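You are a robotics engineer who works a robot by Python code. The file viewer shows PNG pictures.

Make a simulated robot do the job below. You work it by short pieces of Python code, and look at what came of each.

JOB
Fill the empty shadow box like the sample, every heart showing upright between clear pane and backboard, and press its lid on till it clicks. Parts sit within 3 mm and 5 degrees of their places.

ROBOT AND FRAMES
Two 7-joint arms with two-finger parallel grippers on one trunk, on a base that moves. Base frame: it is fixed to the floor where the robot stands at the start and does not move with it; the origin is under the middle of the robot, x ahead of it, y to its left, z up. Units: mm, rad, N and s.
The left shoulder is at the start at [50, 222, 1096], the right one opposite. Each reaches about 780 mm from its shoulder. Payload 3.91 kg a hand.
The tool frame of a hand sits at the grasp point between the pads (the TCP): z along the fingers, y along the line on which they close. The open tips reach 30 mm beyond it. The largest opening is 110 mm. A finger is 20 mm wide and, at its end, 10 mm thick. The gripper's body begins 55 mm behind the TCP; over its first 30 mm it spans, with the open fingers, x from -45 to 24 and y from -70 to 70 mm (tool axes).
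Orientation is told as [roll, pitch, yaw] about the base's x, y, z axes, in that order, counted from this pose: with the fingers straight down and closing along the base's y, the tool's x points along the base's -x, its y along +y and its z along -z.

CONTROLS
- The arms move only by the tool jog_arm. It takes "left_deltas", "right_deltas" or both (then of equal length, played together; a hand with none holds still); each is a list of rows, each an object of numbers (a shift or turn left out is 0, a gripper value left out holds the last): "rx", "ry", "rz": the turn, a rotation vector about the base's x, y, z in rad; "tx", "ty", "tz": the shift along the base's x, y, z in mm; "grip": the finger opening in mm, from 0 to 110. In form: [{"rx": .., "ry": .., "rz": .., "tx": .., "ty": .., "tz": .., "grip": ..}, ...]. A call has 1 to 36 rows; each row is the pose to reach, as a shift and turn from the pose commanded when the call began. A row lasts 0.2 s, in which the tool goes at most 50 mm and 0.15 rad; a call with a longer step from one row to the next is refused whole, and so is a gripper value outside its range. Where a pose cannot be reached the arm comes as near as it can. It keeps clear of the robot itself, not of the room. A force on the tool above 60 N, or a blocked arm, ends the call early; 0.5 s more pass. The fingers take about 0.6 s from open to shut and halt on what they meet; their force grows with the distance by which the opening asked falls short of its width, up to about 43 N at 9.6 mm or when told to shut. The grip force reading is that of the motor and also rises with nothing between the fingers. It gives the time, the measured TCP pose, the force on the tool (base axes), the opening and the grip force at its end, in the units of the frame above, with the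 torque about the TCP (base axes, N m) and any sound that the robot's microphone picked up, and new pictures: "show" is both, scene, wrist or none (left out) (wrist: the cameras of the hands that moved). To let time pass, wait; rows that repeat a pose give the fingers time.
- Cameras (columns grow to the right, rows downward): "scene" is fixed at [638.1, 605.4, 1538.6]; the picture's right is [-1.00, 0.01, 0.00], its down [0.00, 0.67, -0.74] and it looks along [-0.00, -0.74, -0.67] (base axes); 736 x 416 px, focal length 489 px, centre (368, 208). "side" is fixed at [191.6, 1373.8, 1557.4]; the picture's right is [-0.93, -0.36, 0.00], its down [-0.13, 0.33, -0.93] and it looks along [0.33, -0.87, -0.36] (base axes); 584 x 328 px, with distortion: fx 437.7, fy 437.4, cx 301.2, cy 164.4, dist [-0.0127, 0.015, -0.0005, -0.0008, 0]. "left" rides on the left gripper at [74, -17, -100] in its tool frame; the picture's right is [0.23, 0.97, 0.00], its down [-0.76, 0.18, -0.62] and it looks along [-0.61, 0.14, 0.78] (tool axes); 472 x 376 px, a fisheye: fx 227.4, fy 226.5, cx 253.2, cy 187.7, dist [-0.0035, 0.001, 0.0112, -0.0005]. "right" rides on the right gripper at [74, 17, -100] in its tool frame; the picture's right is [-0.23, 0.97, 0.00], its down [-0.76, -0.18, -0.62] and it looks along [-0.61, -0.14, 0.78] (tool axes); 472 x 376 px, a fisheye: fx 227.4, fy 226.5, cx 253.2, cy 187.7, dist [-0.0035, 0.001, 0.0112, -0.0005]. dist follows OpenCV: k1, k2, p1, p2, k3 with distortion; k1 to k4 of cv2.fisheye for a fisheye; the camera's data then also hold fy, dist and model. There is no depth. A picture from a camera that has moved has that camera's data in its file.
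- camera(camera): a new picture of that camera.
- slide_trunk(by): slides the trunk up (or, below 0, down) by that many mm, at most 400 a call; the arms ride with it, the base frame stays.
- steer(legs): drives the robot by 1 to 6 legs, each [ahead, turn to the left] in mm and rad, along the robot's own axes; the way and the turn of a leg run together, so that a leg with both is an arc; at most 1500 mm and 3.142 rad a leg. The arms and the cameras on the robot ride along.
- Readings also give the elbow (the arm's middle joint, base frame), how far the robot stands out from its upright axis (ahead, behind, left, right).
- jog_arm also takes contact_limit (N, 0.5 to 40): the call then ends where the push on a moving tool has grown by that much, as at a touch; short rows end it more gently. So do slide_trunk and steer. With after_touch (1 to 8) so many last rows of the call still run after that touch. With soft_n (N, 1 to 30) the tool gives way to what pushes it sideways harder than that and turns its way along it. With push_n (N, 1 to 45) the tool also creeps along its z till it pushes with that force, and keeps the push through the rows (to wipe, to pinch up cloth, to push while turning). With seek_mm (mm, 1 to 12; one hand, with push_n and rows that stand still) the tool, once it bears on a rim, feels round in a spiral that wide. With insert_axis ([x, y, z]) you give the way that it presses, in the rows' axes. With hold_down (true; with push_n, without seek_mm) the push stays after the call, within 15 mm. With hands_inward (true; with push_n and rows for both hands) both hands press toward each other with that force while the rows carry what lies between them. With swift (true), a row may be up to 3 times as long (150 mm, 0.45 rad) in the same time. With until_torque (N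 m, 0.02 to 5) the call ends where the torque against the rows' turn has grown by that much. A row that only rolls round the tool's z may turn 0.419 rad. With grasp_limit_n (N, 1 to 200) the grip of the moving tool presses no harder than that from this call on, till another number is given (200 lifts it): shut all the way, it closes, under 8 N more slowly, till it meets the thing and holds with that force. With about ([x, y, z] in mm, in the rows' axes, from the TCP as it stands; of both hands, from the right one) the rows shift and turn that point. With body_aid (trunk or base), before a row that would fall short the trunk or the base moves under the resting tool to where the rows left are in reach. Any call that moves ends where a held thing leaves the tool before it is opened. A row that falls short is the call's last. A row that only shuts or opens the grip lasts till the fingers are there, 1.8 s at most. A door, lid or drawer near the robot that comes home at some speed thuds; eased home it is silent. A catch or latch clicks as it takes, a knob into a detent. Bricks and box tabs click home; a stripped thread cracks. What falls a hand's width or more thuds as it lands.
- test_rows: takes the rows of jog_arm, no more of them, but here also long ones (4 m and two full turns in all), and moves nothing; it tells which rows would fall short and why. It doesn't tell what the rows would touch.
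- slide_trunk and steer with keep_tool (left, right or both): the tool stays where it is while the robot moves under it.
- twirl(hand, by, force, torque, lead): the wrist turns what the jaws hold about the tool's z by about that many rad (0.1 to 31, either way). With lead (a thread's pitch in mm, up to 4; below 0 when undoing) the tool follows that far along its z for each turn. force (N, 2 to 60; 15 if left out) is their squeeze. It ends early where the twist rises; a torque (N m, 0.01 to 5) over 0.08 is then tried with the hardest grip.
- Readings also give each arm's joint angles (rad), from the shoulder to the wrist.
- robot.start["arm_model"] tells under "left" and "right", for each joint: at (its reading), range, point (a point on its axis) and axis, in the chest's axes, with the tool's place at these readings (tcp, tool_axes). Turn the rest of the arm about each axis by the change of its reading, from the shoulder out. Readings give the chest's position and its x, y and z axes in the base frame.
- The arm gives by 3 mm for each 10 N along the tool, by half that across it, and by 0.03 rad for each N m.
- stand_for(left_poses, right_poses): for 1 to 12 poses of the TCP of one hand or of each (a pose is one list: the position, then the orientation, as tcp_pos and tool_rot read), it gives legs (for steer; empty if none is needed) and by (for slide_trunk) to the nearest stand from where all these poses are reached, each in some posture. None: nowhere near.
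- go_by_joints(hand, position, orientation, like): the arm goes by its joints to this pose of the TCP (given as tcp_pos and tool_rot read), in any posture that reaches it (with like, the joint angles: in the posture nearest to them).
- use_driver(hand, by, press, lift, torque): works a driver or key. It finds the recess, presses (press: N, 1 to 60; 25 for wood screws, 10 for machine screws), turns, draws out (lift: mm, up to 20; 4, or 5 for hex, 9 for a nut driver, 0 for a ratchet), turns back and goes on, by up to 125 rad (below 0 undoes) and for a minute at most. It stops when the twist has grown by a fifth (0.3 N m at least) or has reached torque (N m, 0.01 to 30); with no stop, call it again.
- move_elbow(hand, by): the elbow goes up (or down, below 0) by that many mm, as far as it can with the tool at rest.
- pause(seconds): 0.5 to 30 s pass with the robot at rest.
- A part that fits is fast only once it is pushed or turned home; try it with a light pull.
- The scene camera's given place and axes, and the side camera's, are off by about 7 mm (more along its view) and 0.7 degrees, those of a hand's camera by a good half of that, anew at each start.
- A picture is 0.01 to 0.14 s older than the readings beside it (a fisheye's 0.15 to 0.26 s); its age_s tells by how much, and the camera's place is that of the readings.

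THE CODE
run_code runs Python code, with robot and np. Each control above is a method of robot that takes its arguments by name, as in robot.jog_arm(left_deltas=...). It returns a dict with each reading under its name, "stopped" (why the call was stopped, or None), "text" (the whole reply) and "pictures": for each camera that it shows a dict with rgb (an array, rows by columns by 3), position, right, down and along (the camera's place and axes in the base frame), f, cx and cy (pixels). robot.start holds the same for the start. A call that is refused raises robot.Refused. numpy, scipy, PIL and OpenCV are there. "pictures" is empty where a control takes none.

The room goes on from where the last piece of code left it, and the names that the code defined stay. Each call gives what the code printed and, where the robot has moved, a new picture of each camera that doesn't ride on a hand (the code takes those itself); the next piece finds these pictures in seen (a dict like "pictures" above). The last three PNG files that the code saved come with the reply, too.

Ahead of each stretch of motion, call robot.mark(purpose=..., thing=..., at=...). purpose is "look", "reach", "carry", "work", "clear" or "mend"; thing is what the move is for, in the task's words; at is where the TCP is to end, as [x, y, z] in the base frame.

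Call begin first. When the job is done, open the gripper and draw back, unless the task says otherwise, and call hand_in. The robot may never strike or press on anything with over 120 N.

Request:
begin()

```text
The code runs in /workdir/runs/start0.
time_s: 0.0
left_tcp_pos: [398.8, 67.5, 1115.9]
left_tool_rot: [0.0, 0.0, 0.002]
left_ft_force: [0.2, -0.4, -0.2]
left_wrist_torque: [0.01, 0.02, 0.01]
left_finger_gap: 110.0
left_gripper_force: 0.1
left_joint angles: [1.997, 0.414, -1.415, 1.606, -1.152, 1.866, -1.854]
left_elbow: [303.6, 324.2, 1215.7]
right_tcp_pos: [387.9, -306.8, 1147.4]
right_tool_rot: [-0.001, 0.002, 0.001]
right_ft_force: [0.1, 0.2, 0.8]
right_wrist_torque: [0.01, -0.02, 0.03]
right_finger_gap: 110.1
right_gripper_force: 0.0
right_joint angles: [-0.258, 2.386, 0.539, 1.665, -0.777, 1.623, -2.69]
right_elbow: [125.0, -421.7, 1309.4]
trunk travel left (down, up): [-338.0, 145.0]
robot x, y, heading: [-3.0, 2.4, -0.003]
stands out: [443.0, 293.0, 387.0, 493.0]
chest position: [0.3, -0.2, 1096.3]
chest axes: [[1.0, 0.0, 0.0], [0.0, 1.0, 0.0], [0.0, 0.0, 1.0]]
at 0 s; pictures: scene, side
```

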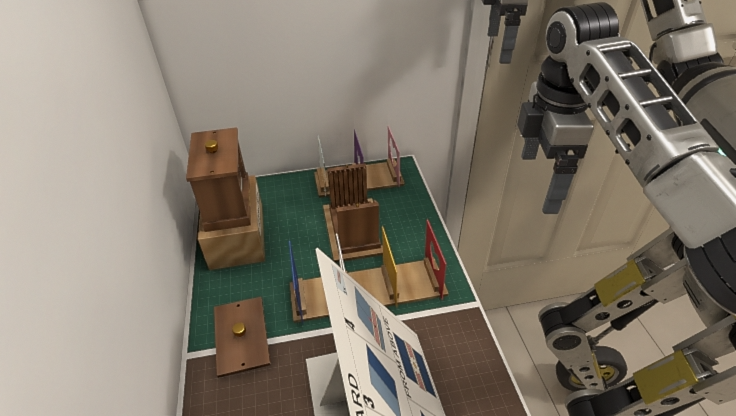

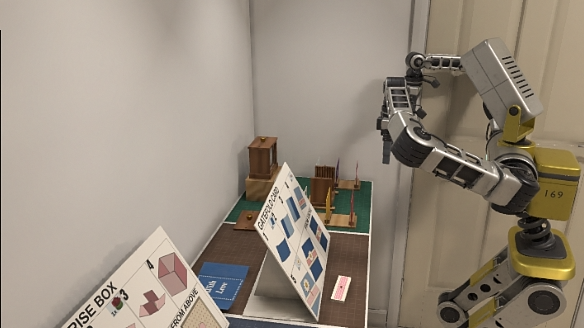

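```python
from PIL import Image
import cv2
print(robot.start.keys())
P={}
for c in ['scene','side','left','right']:
    r=robot.camera(camera=c)
    p=r['pictures'][c]; P[c]=p
    print(c,{k:(v if k!='rgb' else v.shape) for k,v in p.items()})
def save(a,name,box=None,s=3):
    im=Image.fromarray(a)
    if box: im=im.crop(box)
    im=im.resize((int(im.width*s),int(im.height*s)),Image.LANCZOS); im.save(name)
save(P['scene']['rgb'],'a.png',(170,100,490,390),4)
save(P['left']['rgb'],'b.png',None,2.5)
save(P['right']['rgb'],'c.png',None,2.5)
print(robot.start['arm_model'])
```

```text
dict_keys(['stopped', 'text', 'time_s', 'left_tcp_pos', 'left_tool_rot', 'left_ft_force', 'left_wrist_torque', 'left_finger_gap', 'left_gripper_force', 'left_joint angles', 'left_elbow', 'right_tcp_pos', 'right_tool_rot', 'right_ft_force', 'right_wrist_torque', 'right_finger_gap', 'right_gripper_force', 'right_joint angles', 'right_elbow', 'trunk travel left (down, up)', 'robot x, y, heading', 'stands out', 'chest position', 'chest axes', 'pictures', 'arm_model'])
scene {'position': array([ 638.1,  605.4, 1538.6]), 'right': array([-1.    ,  0.0053,  0.    ]), 'down': array([ 0.0036,  0.6712, -0.7412]), 'along': array([-0.0039, -0.7412, -0.6712]), 'f': 488.9, 'cx': 368.0, 'cy': 208.0, 'age_s': 0.091, 'rgb': (416, 736, 3)}
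side {'position': array([ 191.6, 1373.8, 1557.4]), 'right': array([-0.9347, -0.3555,  0.    ]), 'down': array([-0.1268,  0.3334, -0.9342]), 'along': array([ 0.3322, -0.8732, -0.3567]), 'f': 437.7, 'cx': 301.2, 'cy': 164.4, 'fy': 437.4, 'dist': array([-0.0127,  0.015 , -0.0005, -0.0008,  0.    ]), 'model': 'radial', 'age_s': 0.101, 'rgb': (328, 584, 3)}
left {'position': array([ 325.1,   49.6, 1216.7]), 'right': array([-2.296e-01,  9.733e-01,  6.000e-04]), 'down': array([0.7613, 0.1792, 0.6231]), 'along': array([ 0.6064,  0.1436, -0.7821]), 'f': 227.4, 'cx': 253.2, 'cy': 187.7, 'fy': 226.5, 'dist': array([-0.0035,  0.001 ,  0.0112, -0.0005]), 'model': 'fisheye', 'age_s': 0.223, 'rgb': (376, 472, 3)}
right {'position': array([ 313.3, -289.9, 1248.2]), 'right': array([2.266e-01, 9.739e-01, 9.000e-04]), 'down': array([ 0.7613, -0.1778,  0.6236]), 'along': array([ 0.6076, -0.1406, -0.7817]), 'f': 227.4, 'cx': 253.2, 'cy': 187.7, 'fy': 226.5, 'dist': array([-0.0035,  0.001 ,  0.0112, -0.0005]), 'model': 'fisheye', 'age_s': 0.252, 'rgb': (376, 472, 3)}
{'left': {'at': [1.99718, 0.41417, -1.41633, 1.6064, -1.15209, 1.86541, -1.85354], 'range': [[-1.15192, 2.96706], [-0.40143, 2.56563], [-2.56563, 2.56563], [0.03491, 2.51327], [-2.86234, 2.86234], [-2.00713, 2.00713], [-3.00197, 3.00197]], 'point': [[50.0, 157.8, 0.0], [50.0, 222.2, 0.0], [124.4, 258.2, 33.8], [304.0, 323.9, 118.8], [345.6, 246.7, 153.4], [398.2, 66.8, 210.4], [398.2, 66.8, 155.4]], 'axis': [[0.0, -1.0, 0.0], [-0.4136, 0.0, 0.9105], [-0.8335, -0.4024, -0.3787], [0.4651, -0.1409, -0.874], [-0.2685, 0.9183, -0.2909], [0.9598, 0.2808, 0.0003], [-0.0004, 0.0005, 1.0]], 'slides': [False, False, False, False, False, False, False], 'tcp': [398.3, 66.7, 20.4], 'tool_axes': [[-1.0, -0.0019, -0.0004], [-0.0019, 1.0, -0.0005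], [0.0004, -0.0005, -1.0]]}, 'right': {'at': [-0.25866, 2.38587, 0.53843, 1.66592, -0.77754, 1.62403, -2.68903], 'range': [[-1.15192, 2.96706], [-0.40143, 2.56563], [-2.56563, 2.56563], [0.03491, 2.51327], [-2.86234, 2.86234], [-2.00713, 2.00713], [-3.00197, 3.00197]], 'point': [[50.0, -157.8, 0.0], [50.0, -222.2, 0.0], [66.6, -283.5, 62.8], [123.8, -418.9, 211.8], [212.0, -391.6, 230.9], [387.9, -306.1, 241.3], [387.9, -306.1, 186.3]], 'axis': [[0.0, -1.0, 0.0], [-0.9667, 0.0, 0.2558], [0.1862, -0.6858, 0.7035], [-0.3452, 0.6248, 0.7004], [0.8981, 0.4366, 0.0531], [-0.4372, 0.8993, -0.0002], [0.0, -0.0002, -1.0]], 'slides': [False, False, False, False, False, False, False], 'tcp': [387.9, -306.1, 51.3], 'tool_axes': [[-1.0, 0.0, 0.0], [0.0, 1.0, -0.0002], [0.0, -0.0002, -1.0]]}}
at 0 s; pictures: a.png, b.png, c.png
```

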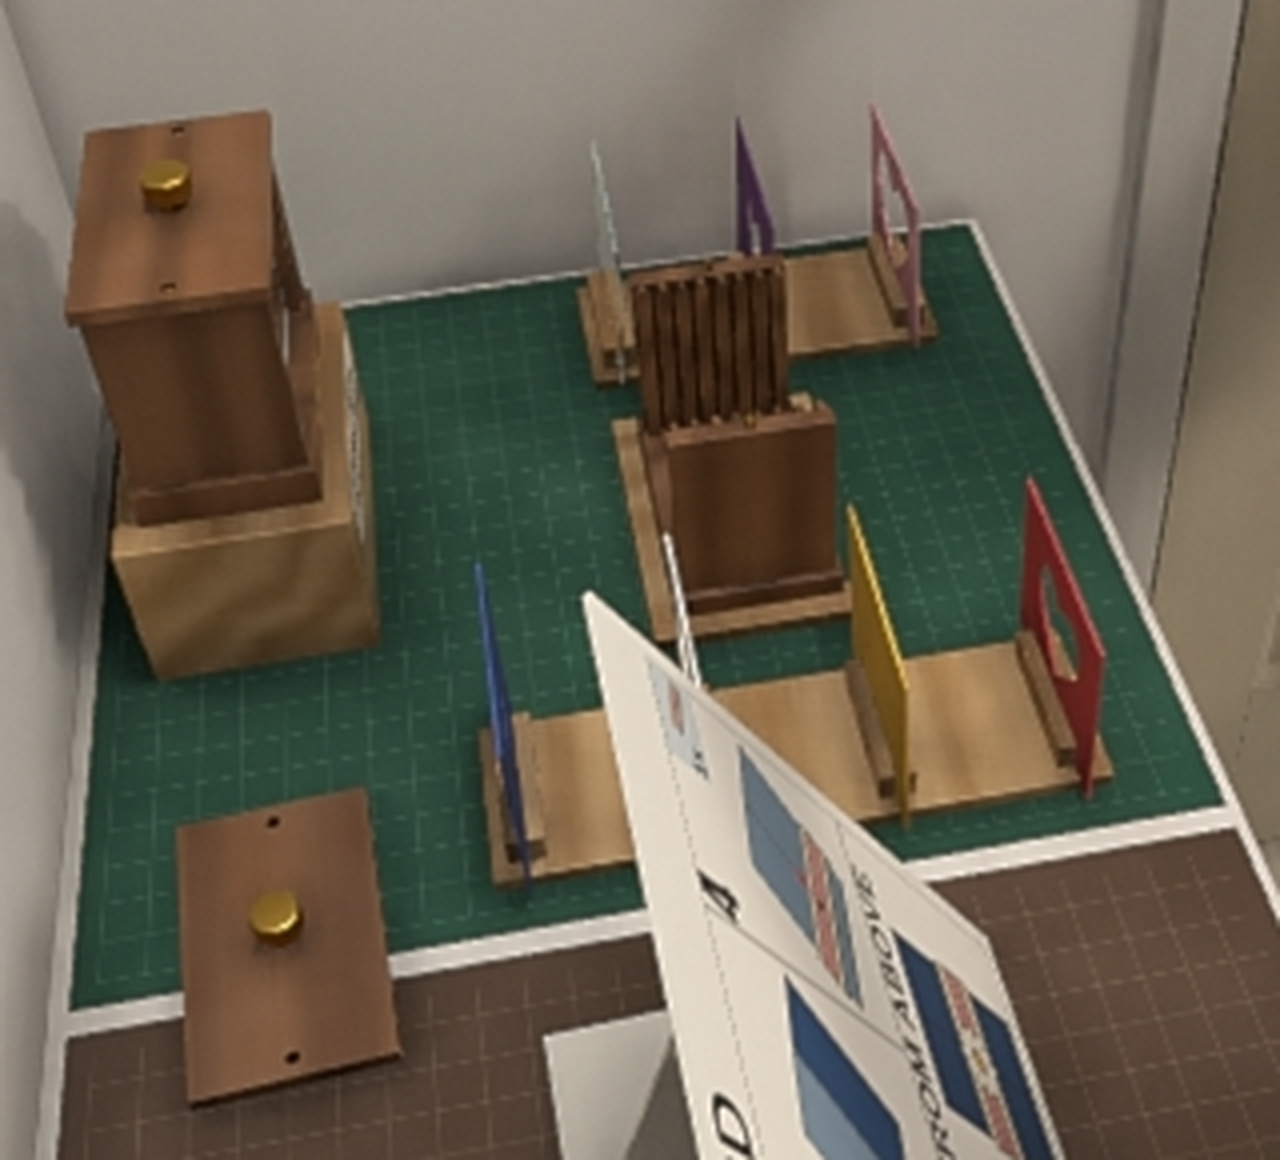

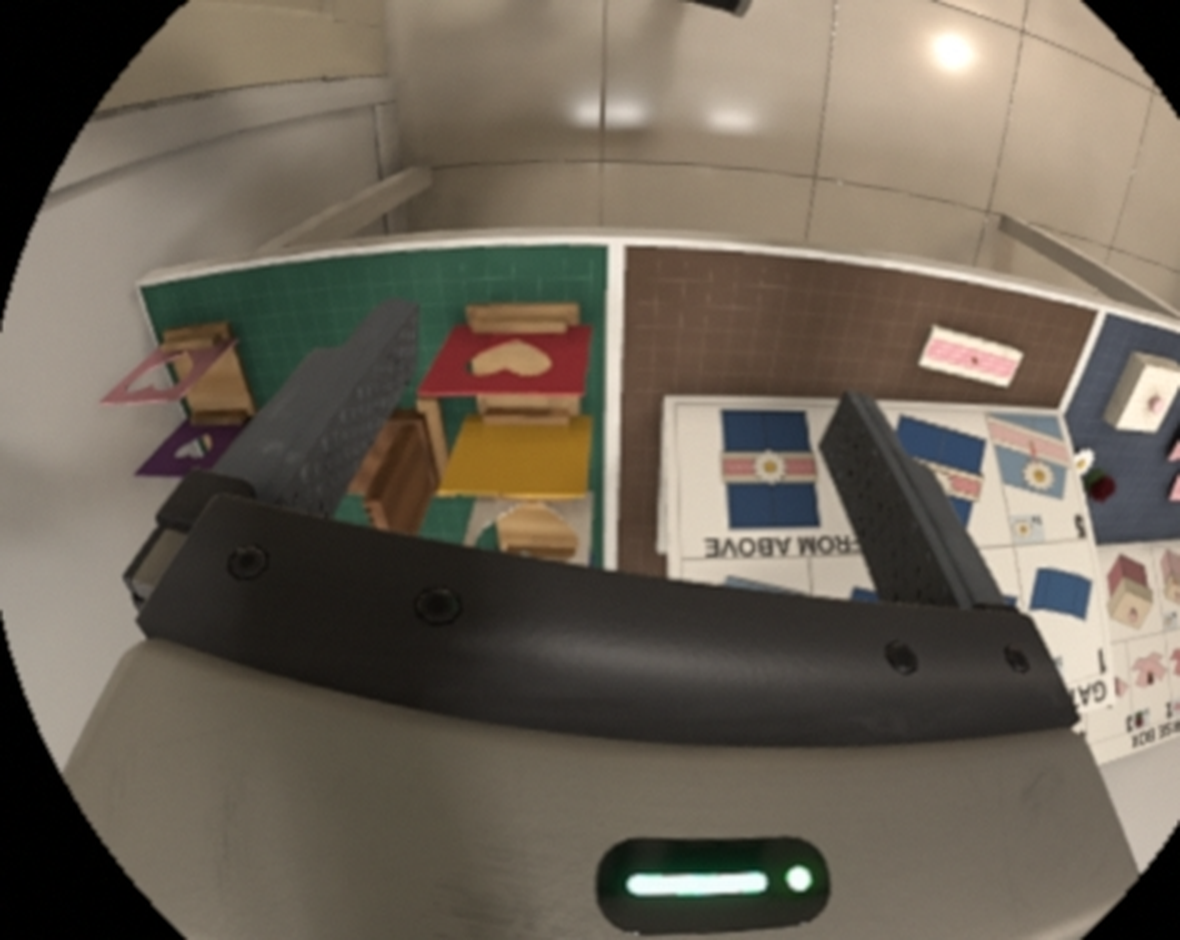

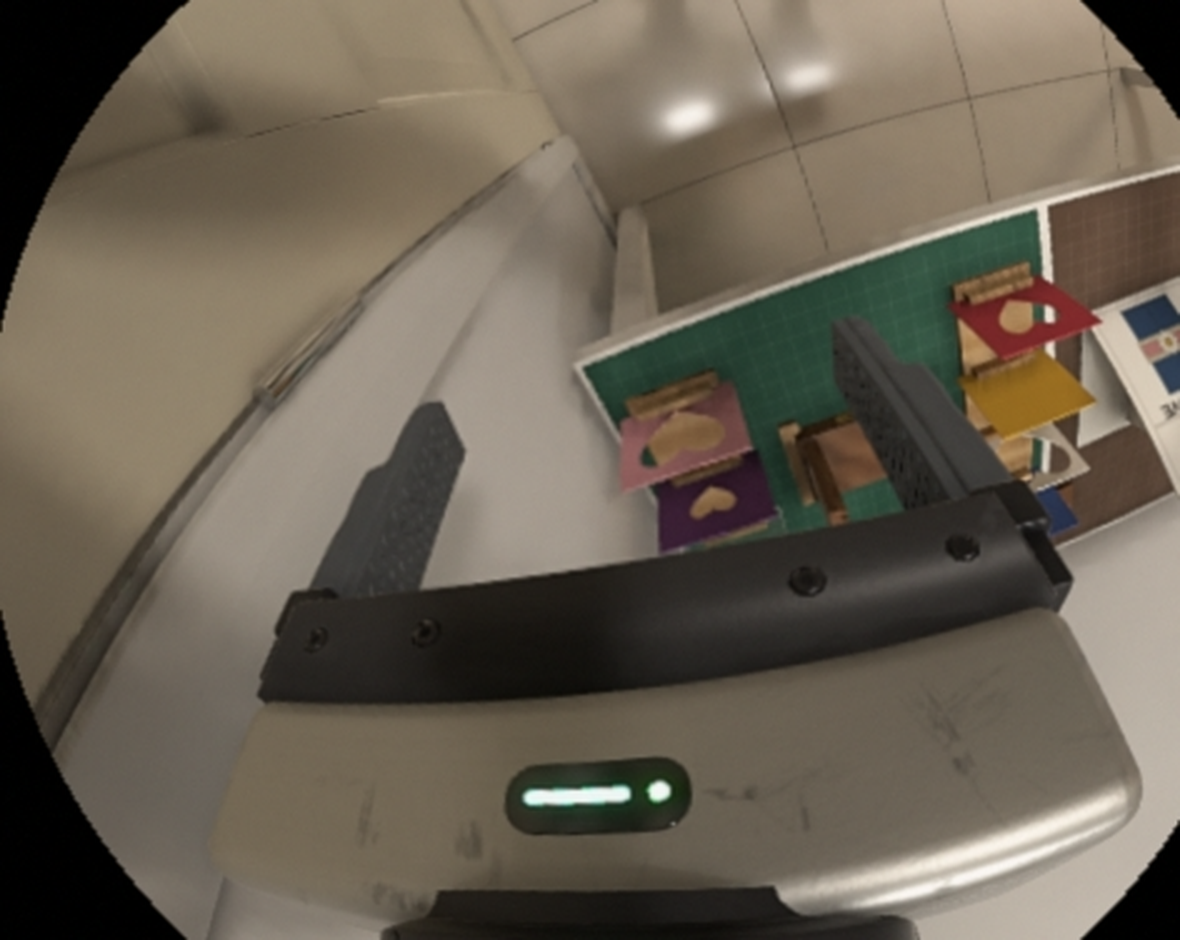

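```python
from scipy.spatial.transform import Rotation as Rot
from scipy.optimize import least_squares
def shot(c,n=6):
    acc=[]
    for i in range(n):
        r=robot.camera(camera=c); p=dict(r['pictures'][c]); acc.append(p['rgb'].astype(np.float32))
    p['rgbf']=np.mean(acc,0); p['rgb']=np.clip(p['rgbf']+.5,0,255).astype(np.uint8)
    p['sd']=float(np.std(acc,0).mean())
    p['r']={k:v for k,v in r.items() if k not in('pictures','text')}
    return p
def axes(p):
    R=np.array([p['right'],p['down'],p['along']],float)
    u,s,vt=np.linalg.svd(R); return u@vt
def proj(p,X):
    X=np.atleast_2d(np.array(X,float)); c=(X-p['position'])@axes(p).T
    fx=p['f']; fy=p.get('fy',fx); m=p.get('model')
    if m=='fisheye':
        r=np.hypot(c[:,0],c[:,1])+1e-12; th=np.arctan2(r,c[:,2]); k=p['dist']
        td=th*(1+k[0]*th**2+k[1]*th**4+k[2]*th**6+k[3]*th**8)
        x=c[:,0]/r*td; y=c[:,1]/r*td
    else:
        x=c[:,0]/c[:,2]; y=c[:,1]/c[:,2]
        if m=='radial':
            k1,k2,p1,p2,k3=p['dist']; r2=x*x+y*y; d=1+k1*r2+k2*r2**2+k3*r2**3
            x,y=x*d+2*p1*x*y+p2*(r2+2*x*x), y*d+p1*(r2+2*y*y)+2*p2*x*y
    return np.stack([p['cx']+fx*x,p['cy']+fy*y],1)
def ray(p,uv):
    fx=p['f']; fy=p.get('fy',fx); m=p.get('model')
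    x=(uv[0]-p['cx'])/fx; y=(uv[1]-p['cy'])/fy
    if m=='fisheye':
        td=np.hypot(x,y)+1e-12; k=p['dist']; th=td
        for i in range(30):
            f=th*(1+k[0]*th**2+k[1]*th**4+k[2]*th**6+k[3]*th**8)-td
            th-=f/(1+3*k[0]*th**2+5*k[1]*th**4+7*k[2]*th**6+9*k[3]*th**8)
        d=np.array([x/td*np.sin(th),y/td*np.sin(th),np.cos(th)])
    else:
        if m=='radial':
            q=cv2.undistortPoints(np.array([[[x,y]]],float),np.eye(3),np.array(p['dist']))[0,0]; x,y=q
        d=np.array([x,y,1.]); d/=np.linalg.norm(d)
    return axes(p).T@d
def onz(p,uv,z):
    d=ray(p,uv); return p['position']+d*(z-p['position'][2])/d[2]
def tri(*obs):
    A=np.zeros((3,3)); b=np.zeros(3)
    for p,uv in obs:
        d=ray(p,uv); M=np.eye(3)-np.outer(d,d); A+=M; b+=M@p['position']
    X=np.linalg.solve(A,b)
    return X.round(1),[np.round(proj(p,X)[0]-uv,1) for p,uv in obs]
from PIL import ImageDraw
def zoom(p,name,box,s,gamma=1.0,grid=10,pts=None,lines=None):
    a=p['rgbf'] if 'rgbf' in p else p['rgb'].astype(np.float32)
    x0,y0,x1,y1=box
    W,H=int((x1-x0)*s),int((y1-y0)*s)
    M=np.array([[1/s,0,x0],[0,1/s,y0]])
    b=cv2.warpAffine(a,M,(W,H),flags=cv2.INTER_CUBIC|cv2.WARP_INVERSE_MAP)
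    b=(255*(np.clip(b,0,255)/255)**gamma).astype(np.uint8)
    im=Image.fromarray(b); d=ImageDraw.Draw(im)
    if grid:
        for x in range(int(np.ceil(x0/grid))*grid,x1,grid):
            d.line([((x-x0)*s,0),((x-x0)*s,8)],fill=(0,255,255)); d.text(((x-x0)*s+2,8),str(x),fill=(0,255,255))
        for y in range(int(np.ceil(y0/grid))*grid,y1,grid):
            d.line([(0,(y-y0)*s),(8,(y-y0)*s)],fill=(0,255,255)); d.text((10,(y-y0)*s-4),str(y),fill=(0,255,255))
    if pts is not None:
        for u in proj(p,pts):
            x,y=(u[0]-x0)*s,(u[1]-y0)*s; d.ellipse([x-2,y-2,x+2,y+2],outline=(0,255,0))
    if lines is not None:
        for A,B in lines:
            U=proj(p,np.linspace(A,B,12)); d.line([((u[0]-x0)*s,(u[1]-y0)*s) for u in U],fill=(0,255,0))
    im.save(name)
S0={c:shot(c,8) for c in ['scene','side','left','right']}
print([S0[c]['sd'] for c in S0])
zoom(S0['scene'],'a.png',(280,115,460,330),6,0.7)
zoom(S0['side'],'b.png',(230,125,385,245),8,0.7)
zoom(S0['right'],'c.png',(225,70,455,235),6,0.7)
```

```text
[0.691849410533905, 0.6948391199111938, 6.237925052642822, 5.191420555114746]
at 0 s; pictures: a.png, b.png, c.png
```

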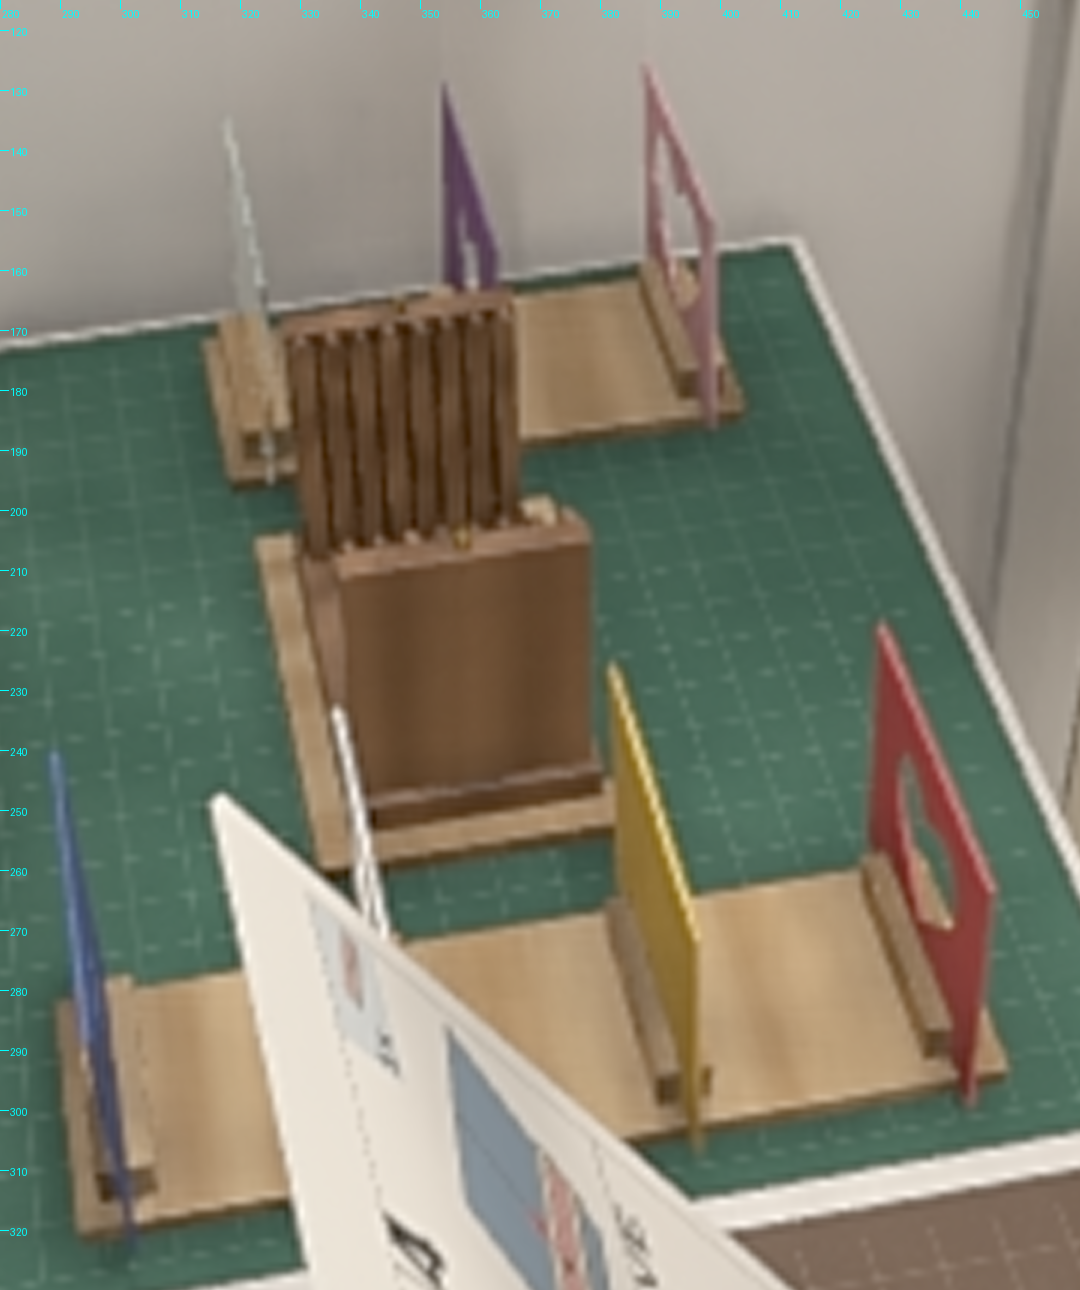

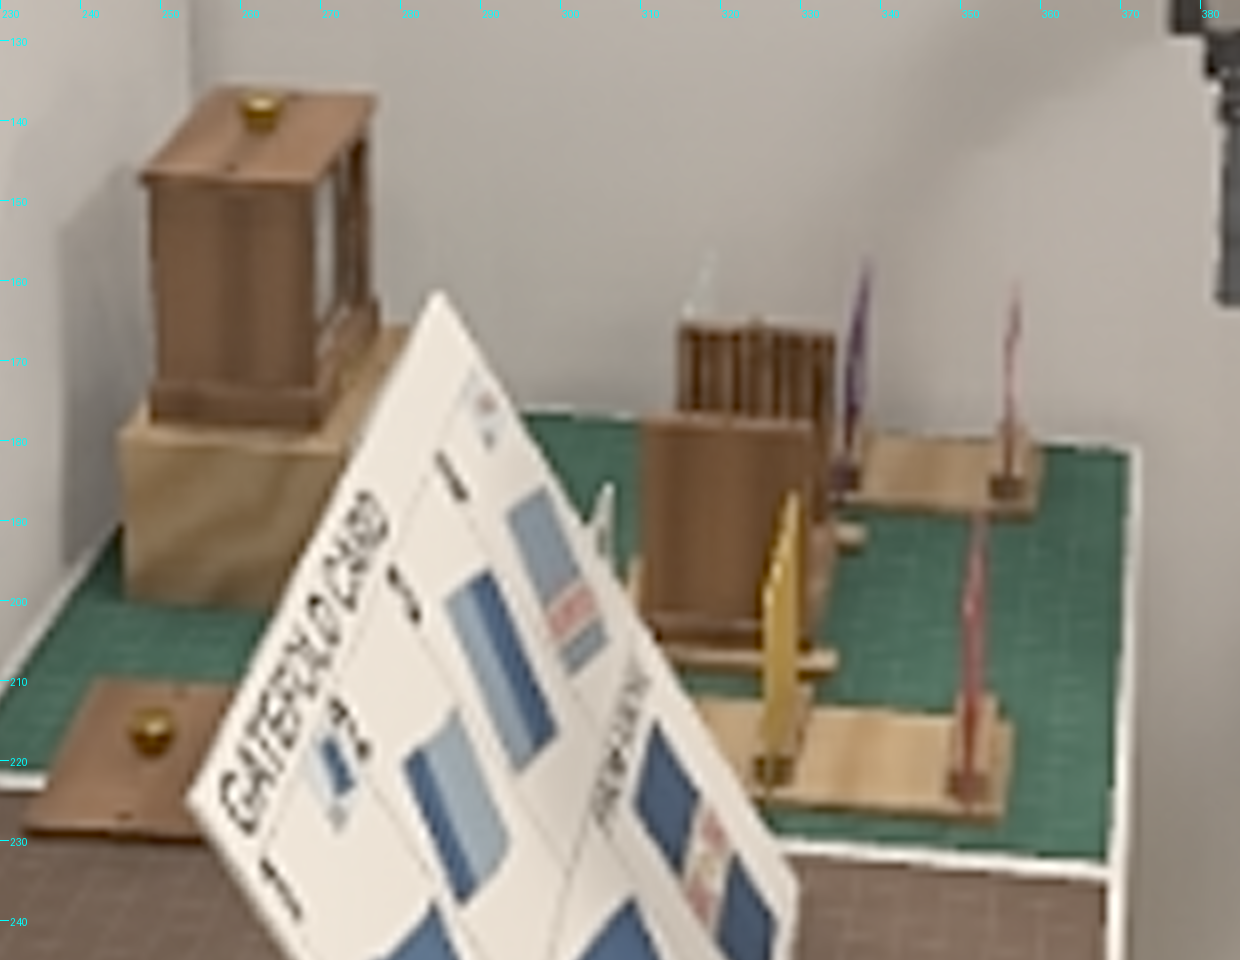

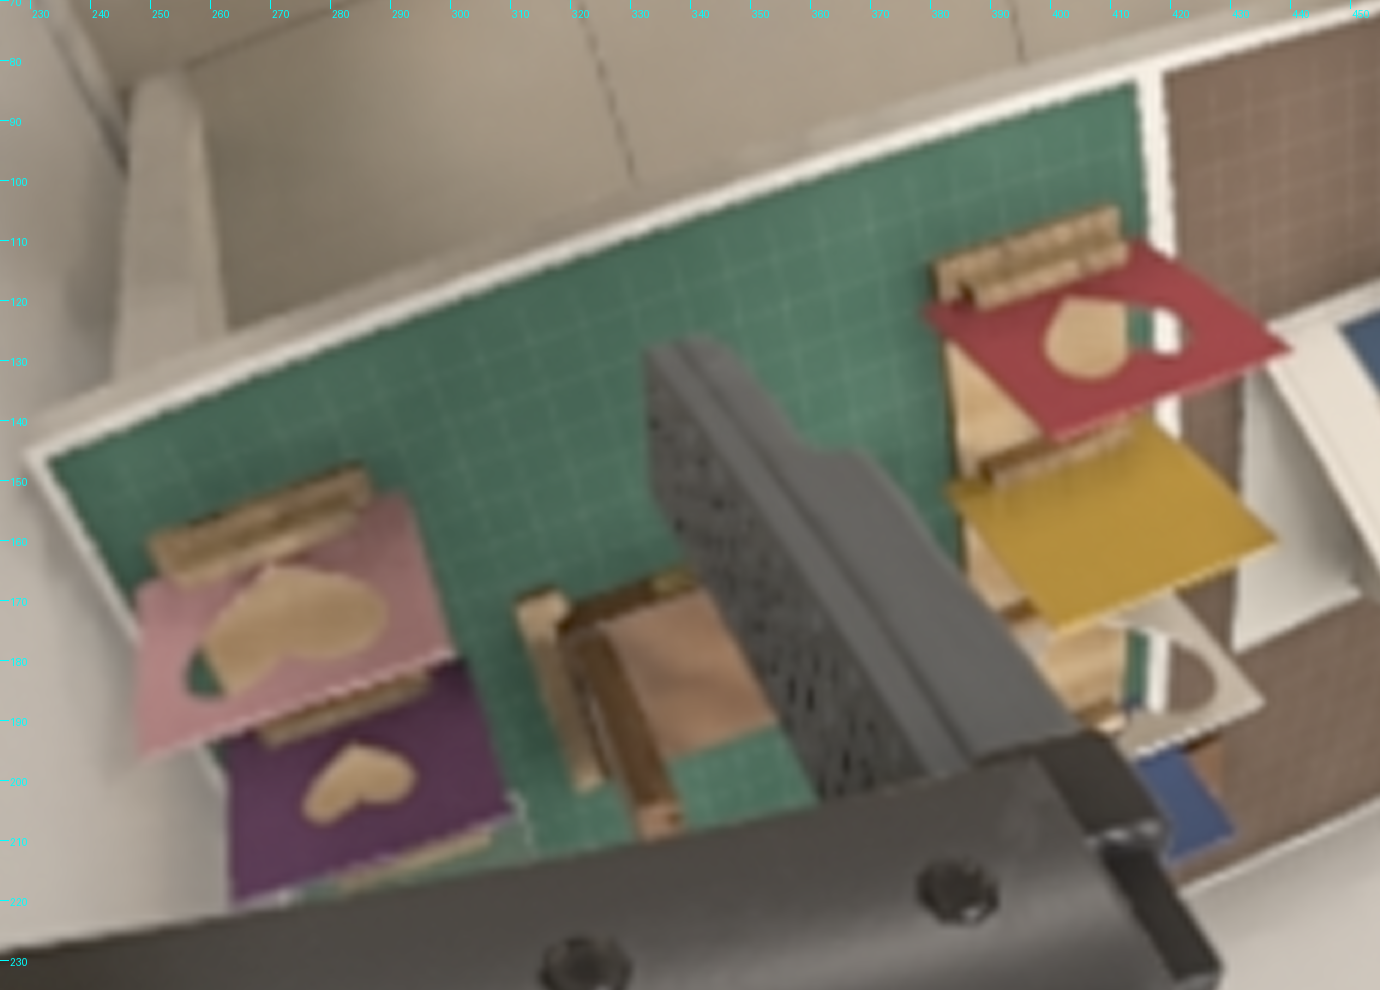

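```python
sc,sd,L0,R0=S0['scene'],S0['side'],S0['left'],S0['right']
print('red+',tri((sc,(445.5,263)),(R0,(440.3,128))))
print('red-',tri((sc,(427,218.5)),(R0,(401,143.3))))
print('red+bot',tri((sc,(441.8,299.5)),(R0,(415,109.5))))
print('yel+',tri((sc,(396.3,271.5)),(R0,(437.7,159.7))))
print('yel-',tri((sc,(382,225)),(R0,(401.3,175))))
print('pink+',tri((sc,(399,152.5)),(R0,(300.5,179))))
print('pink-',tri((sc,(387.5,125.5)),(R0,(248,196))))
print('pink+bot',tri((sc,(398.5,186.3)),(R0,(293,152))))
print('pur+',tri((sc,(363,157)),(R0,(310.5,206))))
print('pur-',tri((sc,(354,128.5)),(R0,(263.5,220.3))))
print('matcorner',tri((sc,(411.3,155.8)),(R0,(232.8,146.3))))
print('lid knob',tri((sc,(238.5,328)),(sd,(249,215.5))))
print('sample knob',tri((sc,(211,145)),(sd,(262.5,138))))
zoom(S0['left'],'a.png',(30,85,260,235),6,0.7)
zoom(S0['scene'],'b.png',(170,115,290,280),8,0.7)
zoom(S0['scene'],'c.png',(0,0,736,416),2,0.8,grid=50)
```

```text
red+ (array([507.1,  49.6, 910.4]), [array([-2.5, -1. ]), array([ 0.7, -2. ])])
red- (array([527.5, -54.8, 915.8]), [array([-1.3, -0.7]), array([ 0.4, -1.4])])
red+bot (array([505. ,  51.4, 812.3]), [array([-3. , -1.2]), array([ 0.8, -2.3])])
yel+ (array([590.2,  65.8, 907.4]), [array([-1.6, -0.9]), array([ 0.4, -1.3])])
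yel- (array([609.8, -39.3, 913.3]), [array([-0.4, -0.3]), array([ 0.1, -0.4])])
pink+ (array([ 567.6, -259.8,  918.3]), [array([-0.5, -0.5]), array([ 0.2, -0.8])])
pink- (array([ 587.5, -363.7,  918.7]), [array([0.1, 0.1]), array([-0.1,  0.2])])
pink+bot (array([ 564.8, -259.6,  823.5]), [array([-0.6, -0.4]), array([ 0.2, -0.7])])
pur+ (array([ 644.7, -246. ,  915.8]), [array([-0.2, -0.2]), array([ 0.1, -0.2])])
pur- (array([ 663.9, -349.3,  918.2]), [array([0.6, 0.8]), array([-0.3,  1. ])])
matcorner (array([ 525.8, -383.4,  818.7]), [array([-0.3, -0.2]), array([ 0.1, -0.4])])
lid knob (array([861.7, 125. , 824.8]), [array([-3. ,  1.6]), array([ 1.5, -0.2])])
sample knob (array([ 912.7, -104.8, 1043.6]), [array([-1.7,  1. ]), array([ 0.8, -0.3])])
at 0 s; pictures: a.png, b.png, c.png
```

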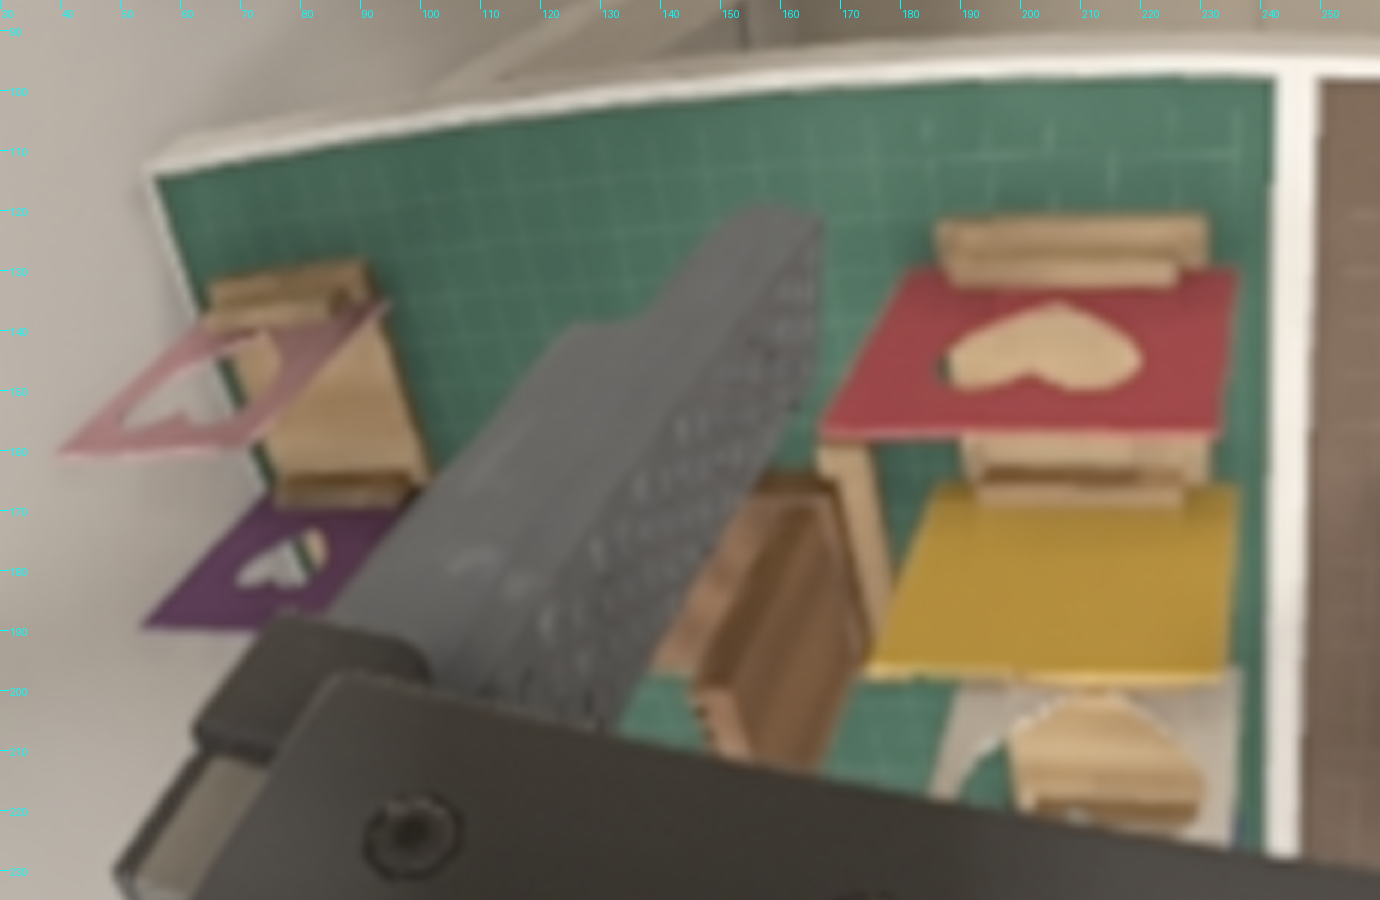

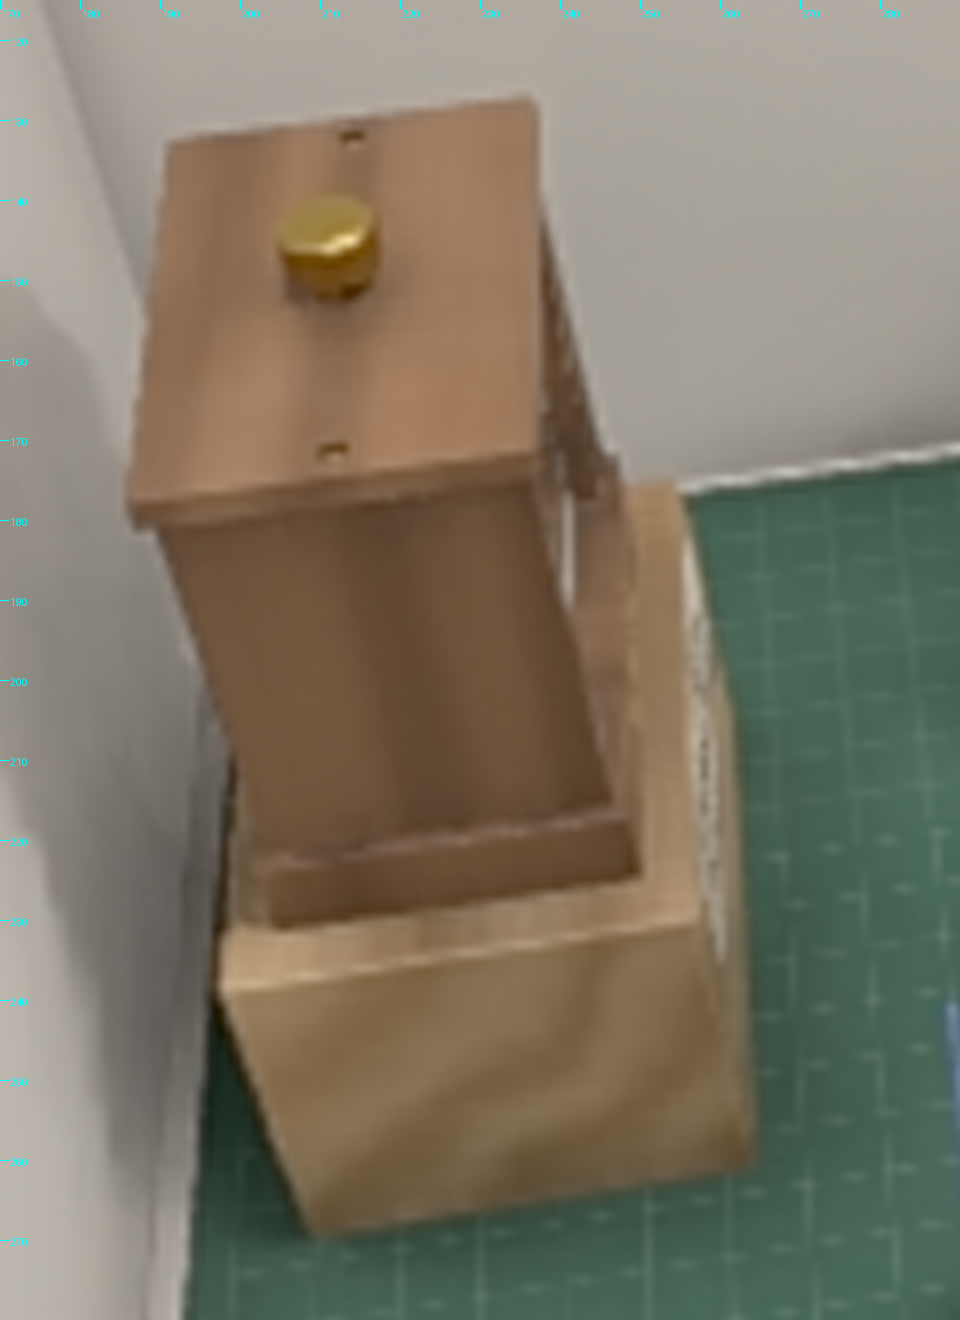

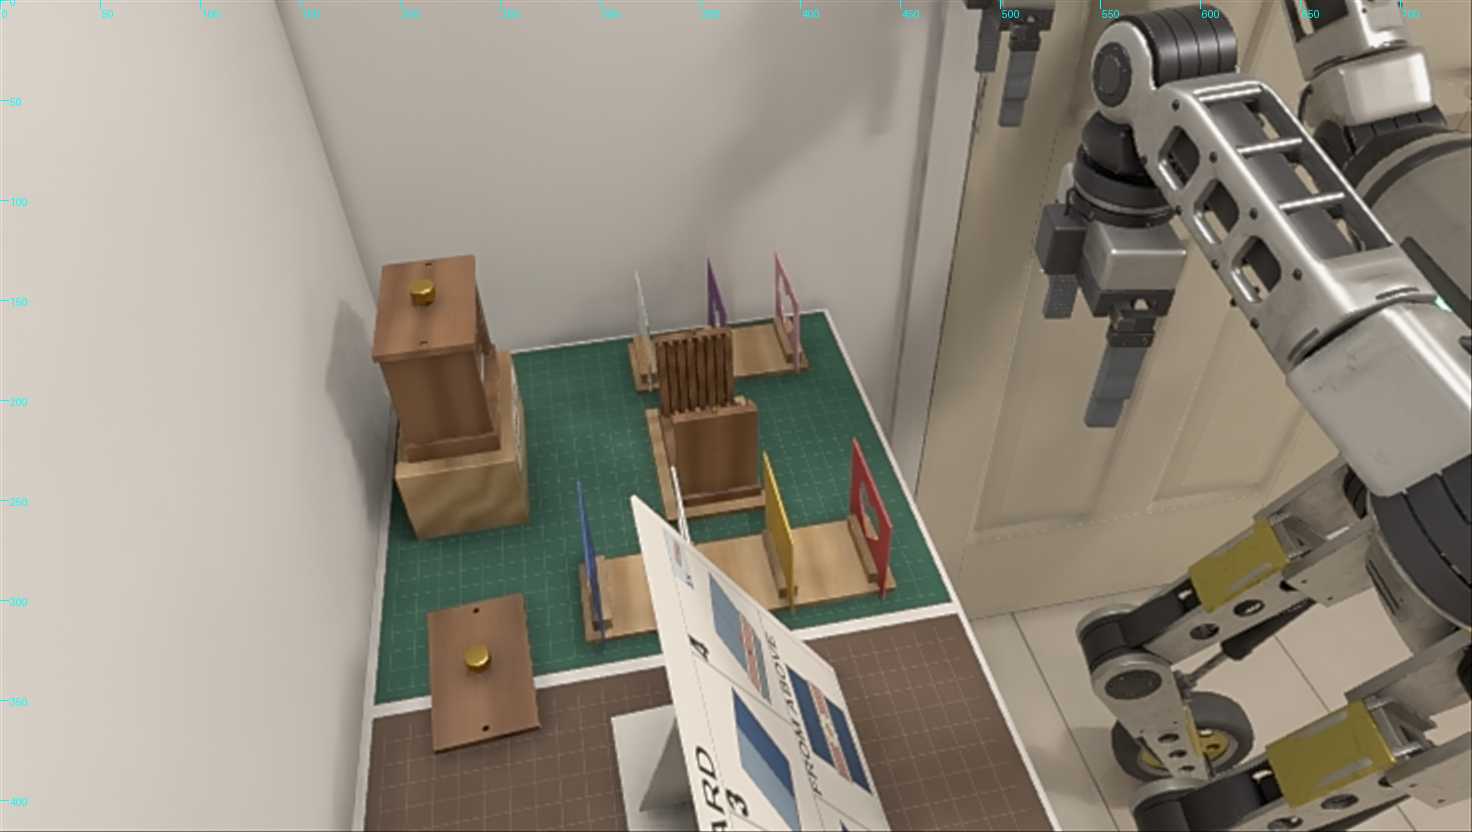

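```python
zoom(S0['side'],'a.png',(0,0,584,328),2.6,0.8,grid=20)
zoom(S0['left'],'b.png',(200,60,472,330),5,0.8,grid=20)
zoom(S0['right'],'c.png',(0,0,472,376),3,0.8,grid=20)
print('sign top right corner',tri((sc,(316,248)),(sd,(285,161.3))))
print('door bottom',onz(sc,(507,306),0),onz(sc,(536,301),0))
print('R floor/wall',onz(R0,(205,16),0),onz(R0,(225,52),0),onz(R0,(245,84),0))
t=robot.test_rows(right_deltas=[dict(tx=100,ty=100,tz=-50,rz=1.0)])
print(t)
```

```text
sign top right corner (array([ 705.5,  164.4, 1067.3]), [array([-1. ,  0.7]), array([ 0.5, -0.2])])
door bottom [  98.52931131 -530.35588065    0.        ] [ -18.93411395 -553.36127476    0.        ]
R floor/wall [ 143.39980646 -499.07325742    0.        ] [ 366.77720106 -451.78865554    0.        ] [ 569.03330988 -393.9026157     0.        ]
{'stopped': None, 'text': 'right hand would fall short: row 1 (row 1: joint 1, 7 at its end (1 is at the shoulder); short by 48.0 mm and 0.314 rad; another posture of the arm reaches the last pose; with body_aid the robot looks for a place from which the rows are in reach)', 'right hand would fall short': 'row 1 (row 1: joint 1, 7 at its end (1 is at the shoulder); short by 48.0 mm and 0.314 rad; another posture of the arm reaches the last pose; with body_aid the robot looks for a place from which the rows are in reach)', 'pictures': {}}
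at 0 s; pictures: scene, side, a.png, b.png, c.png
```

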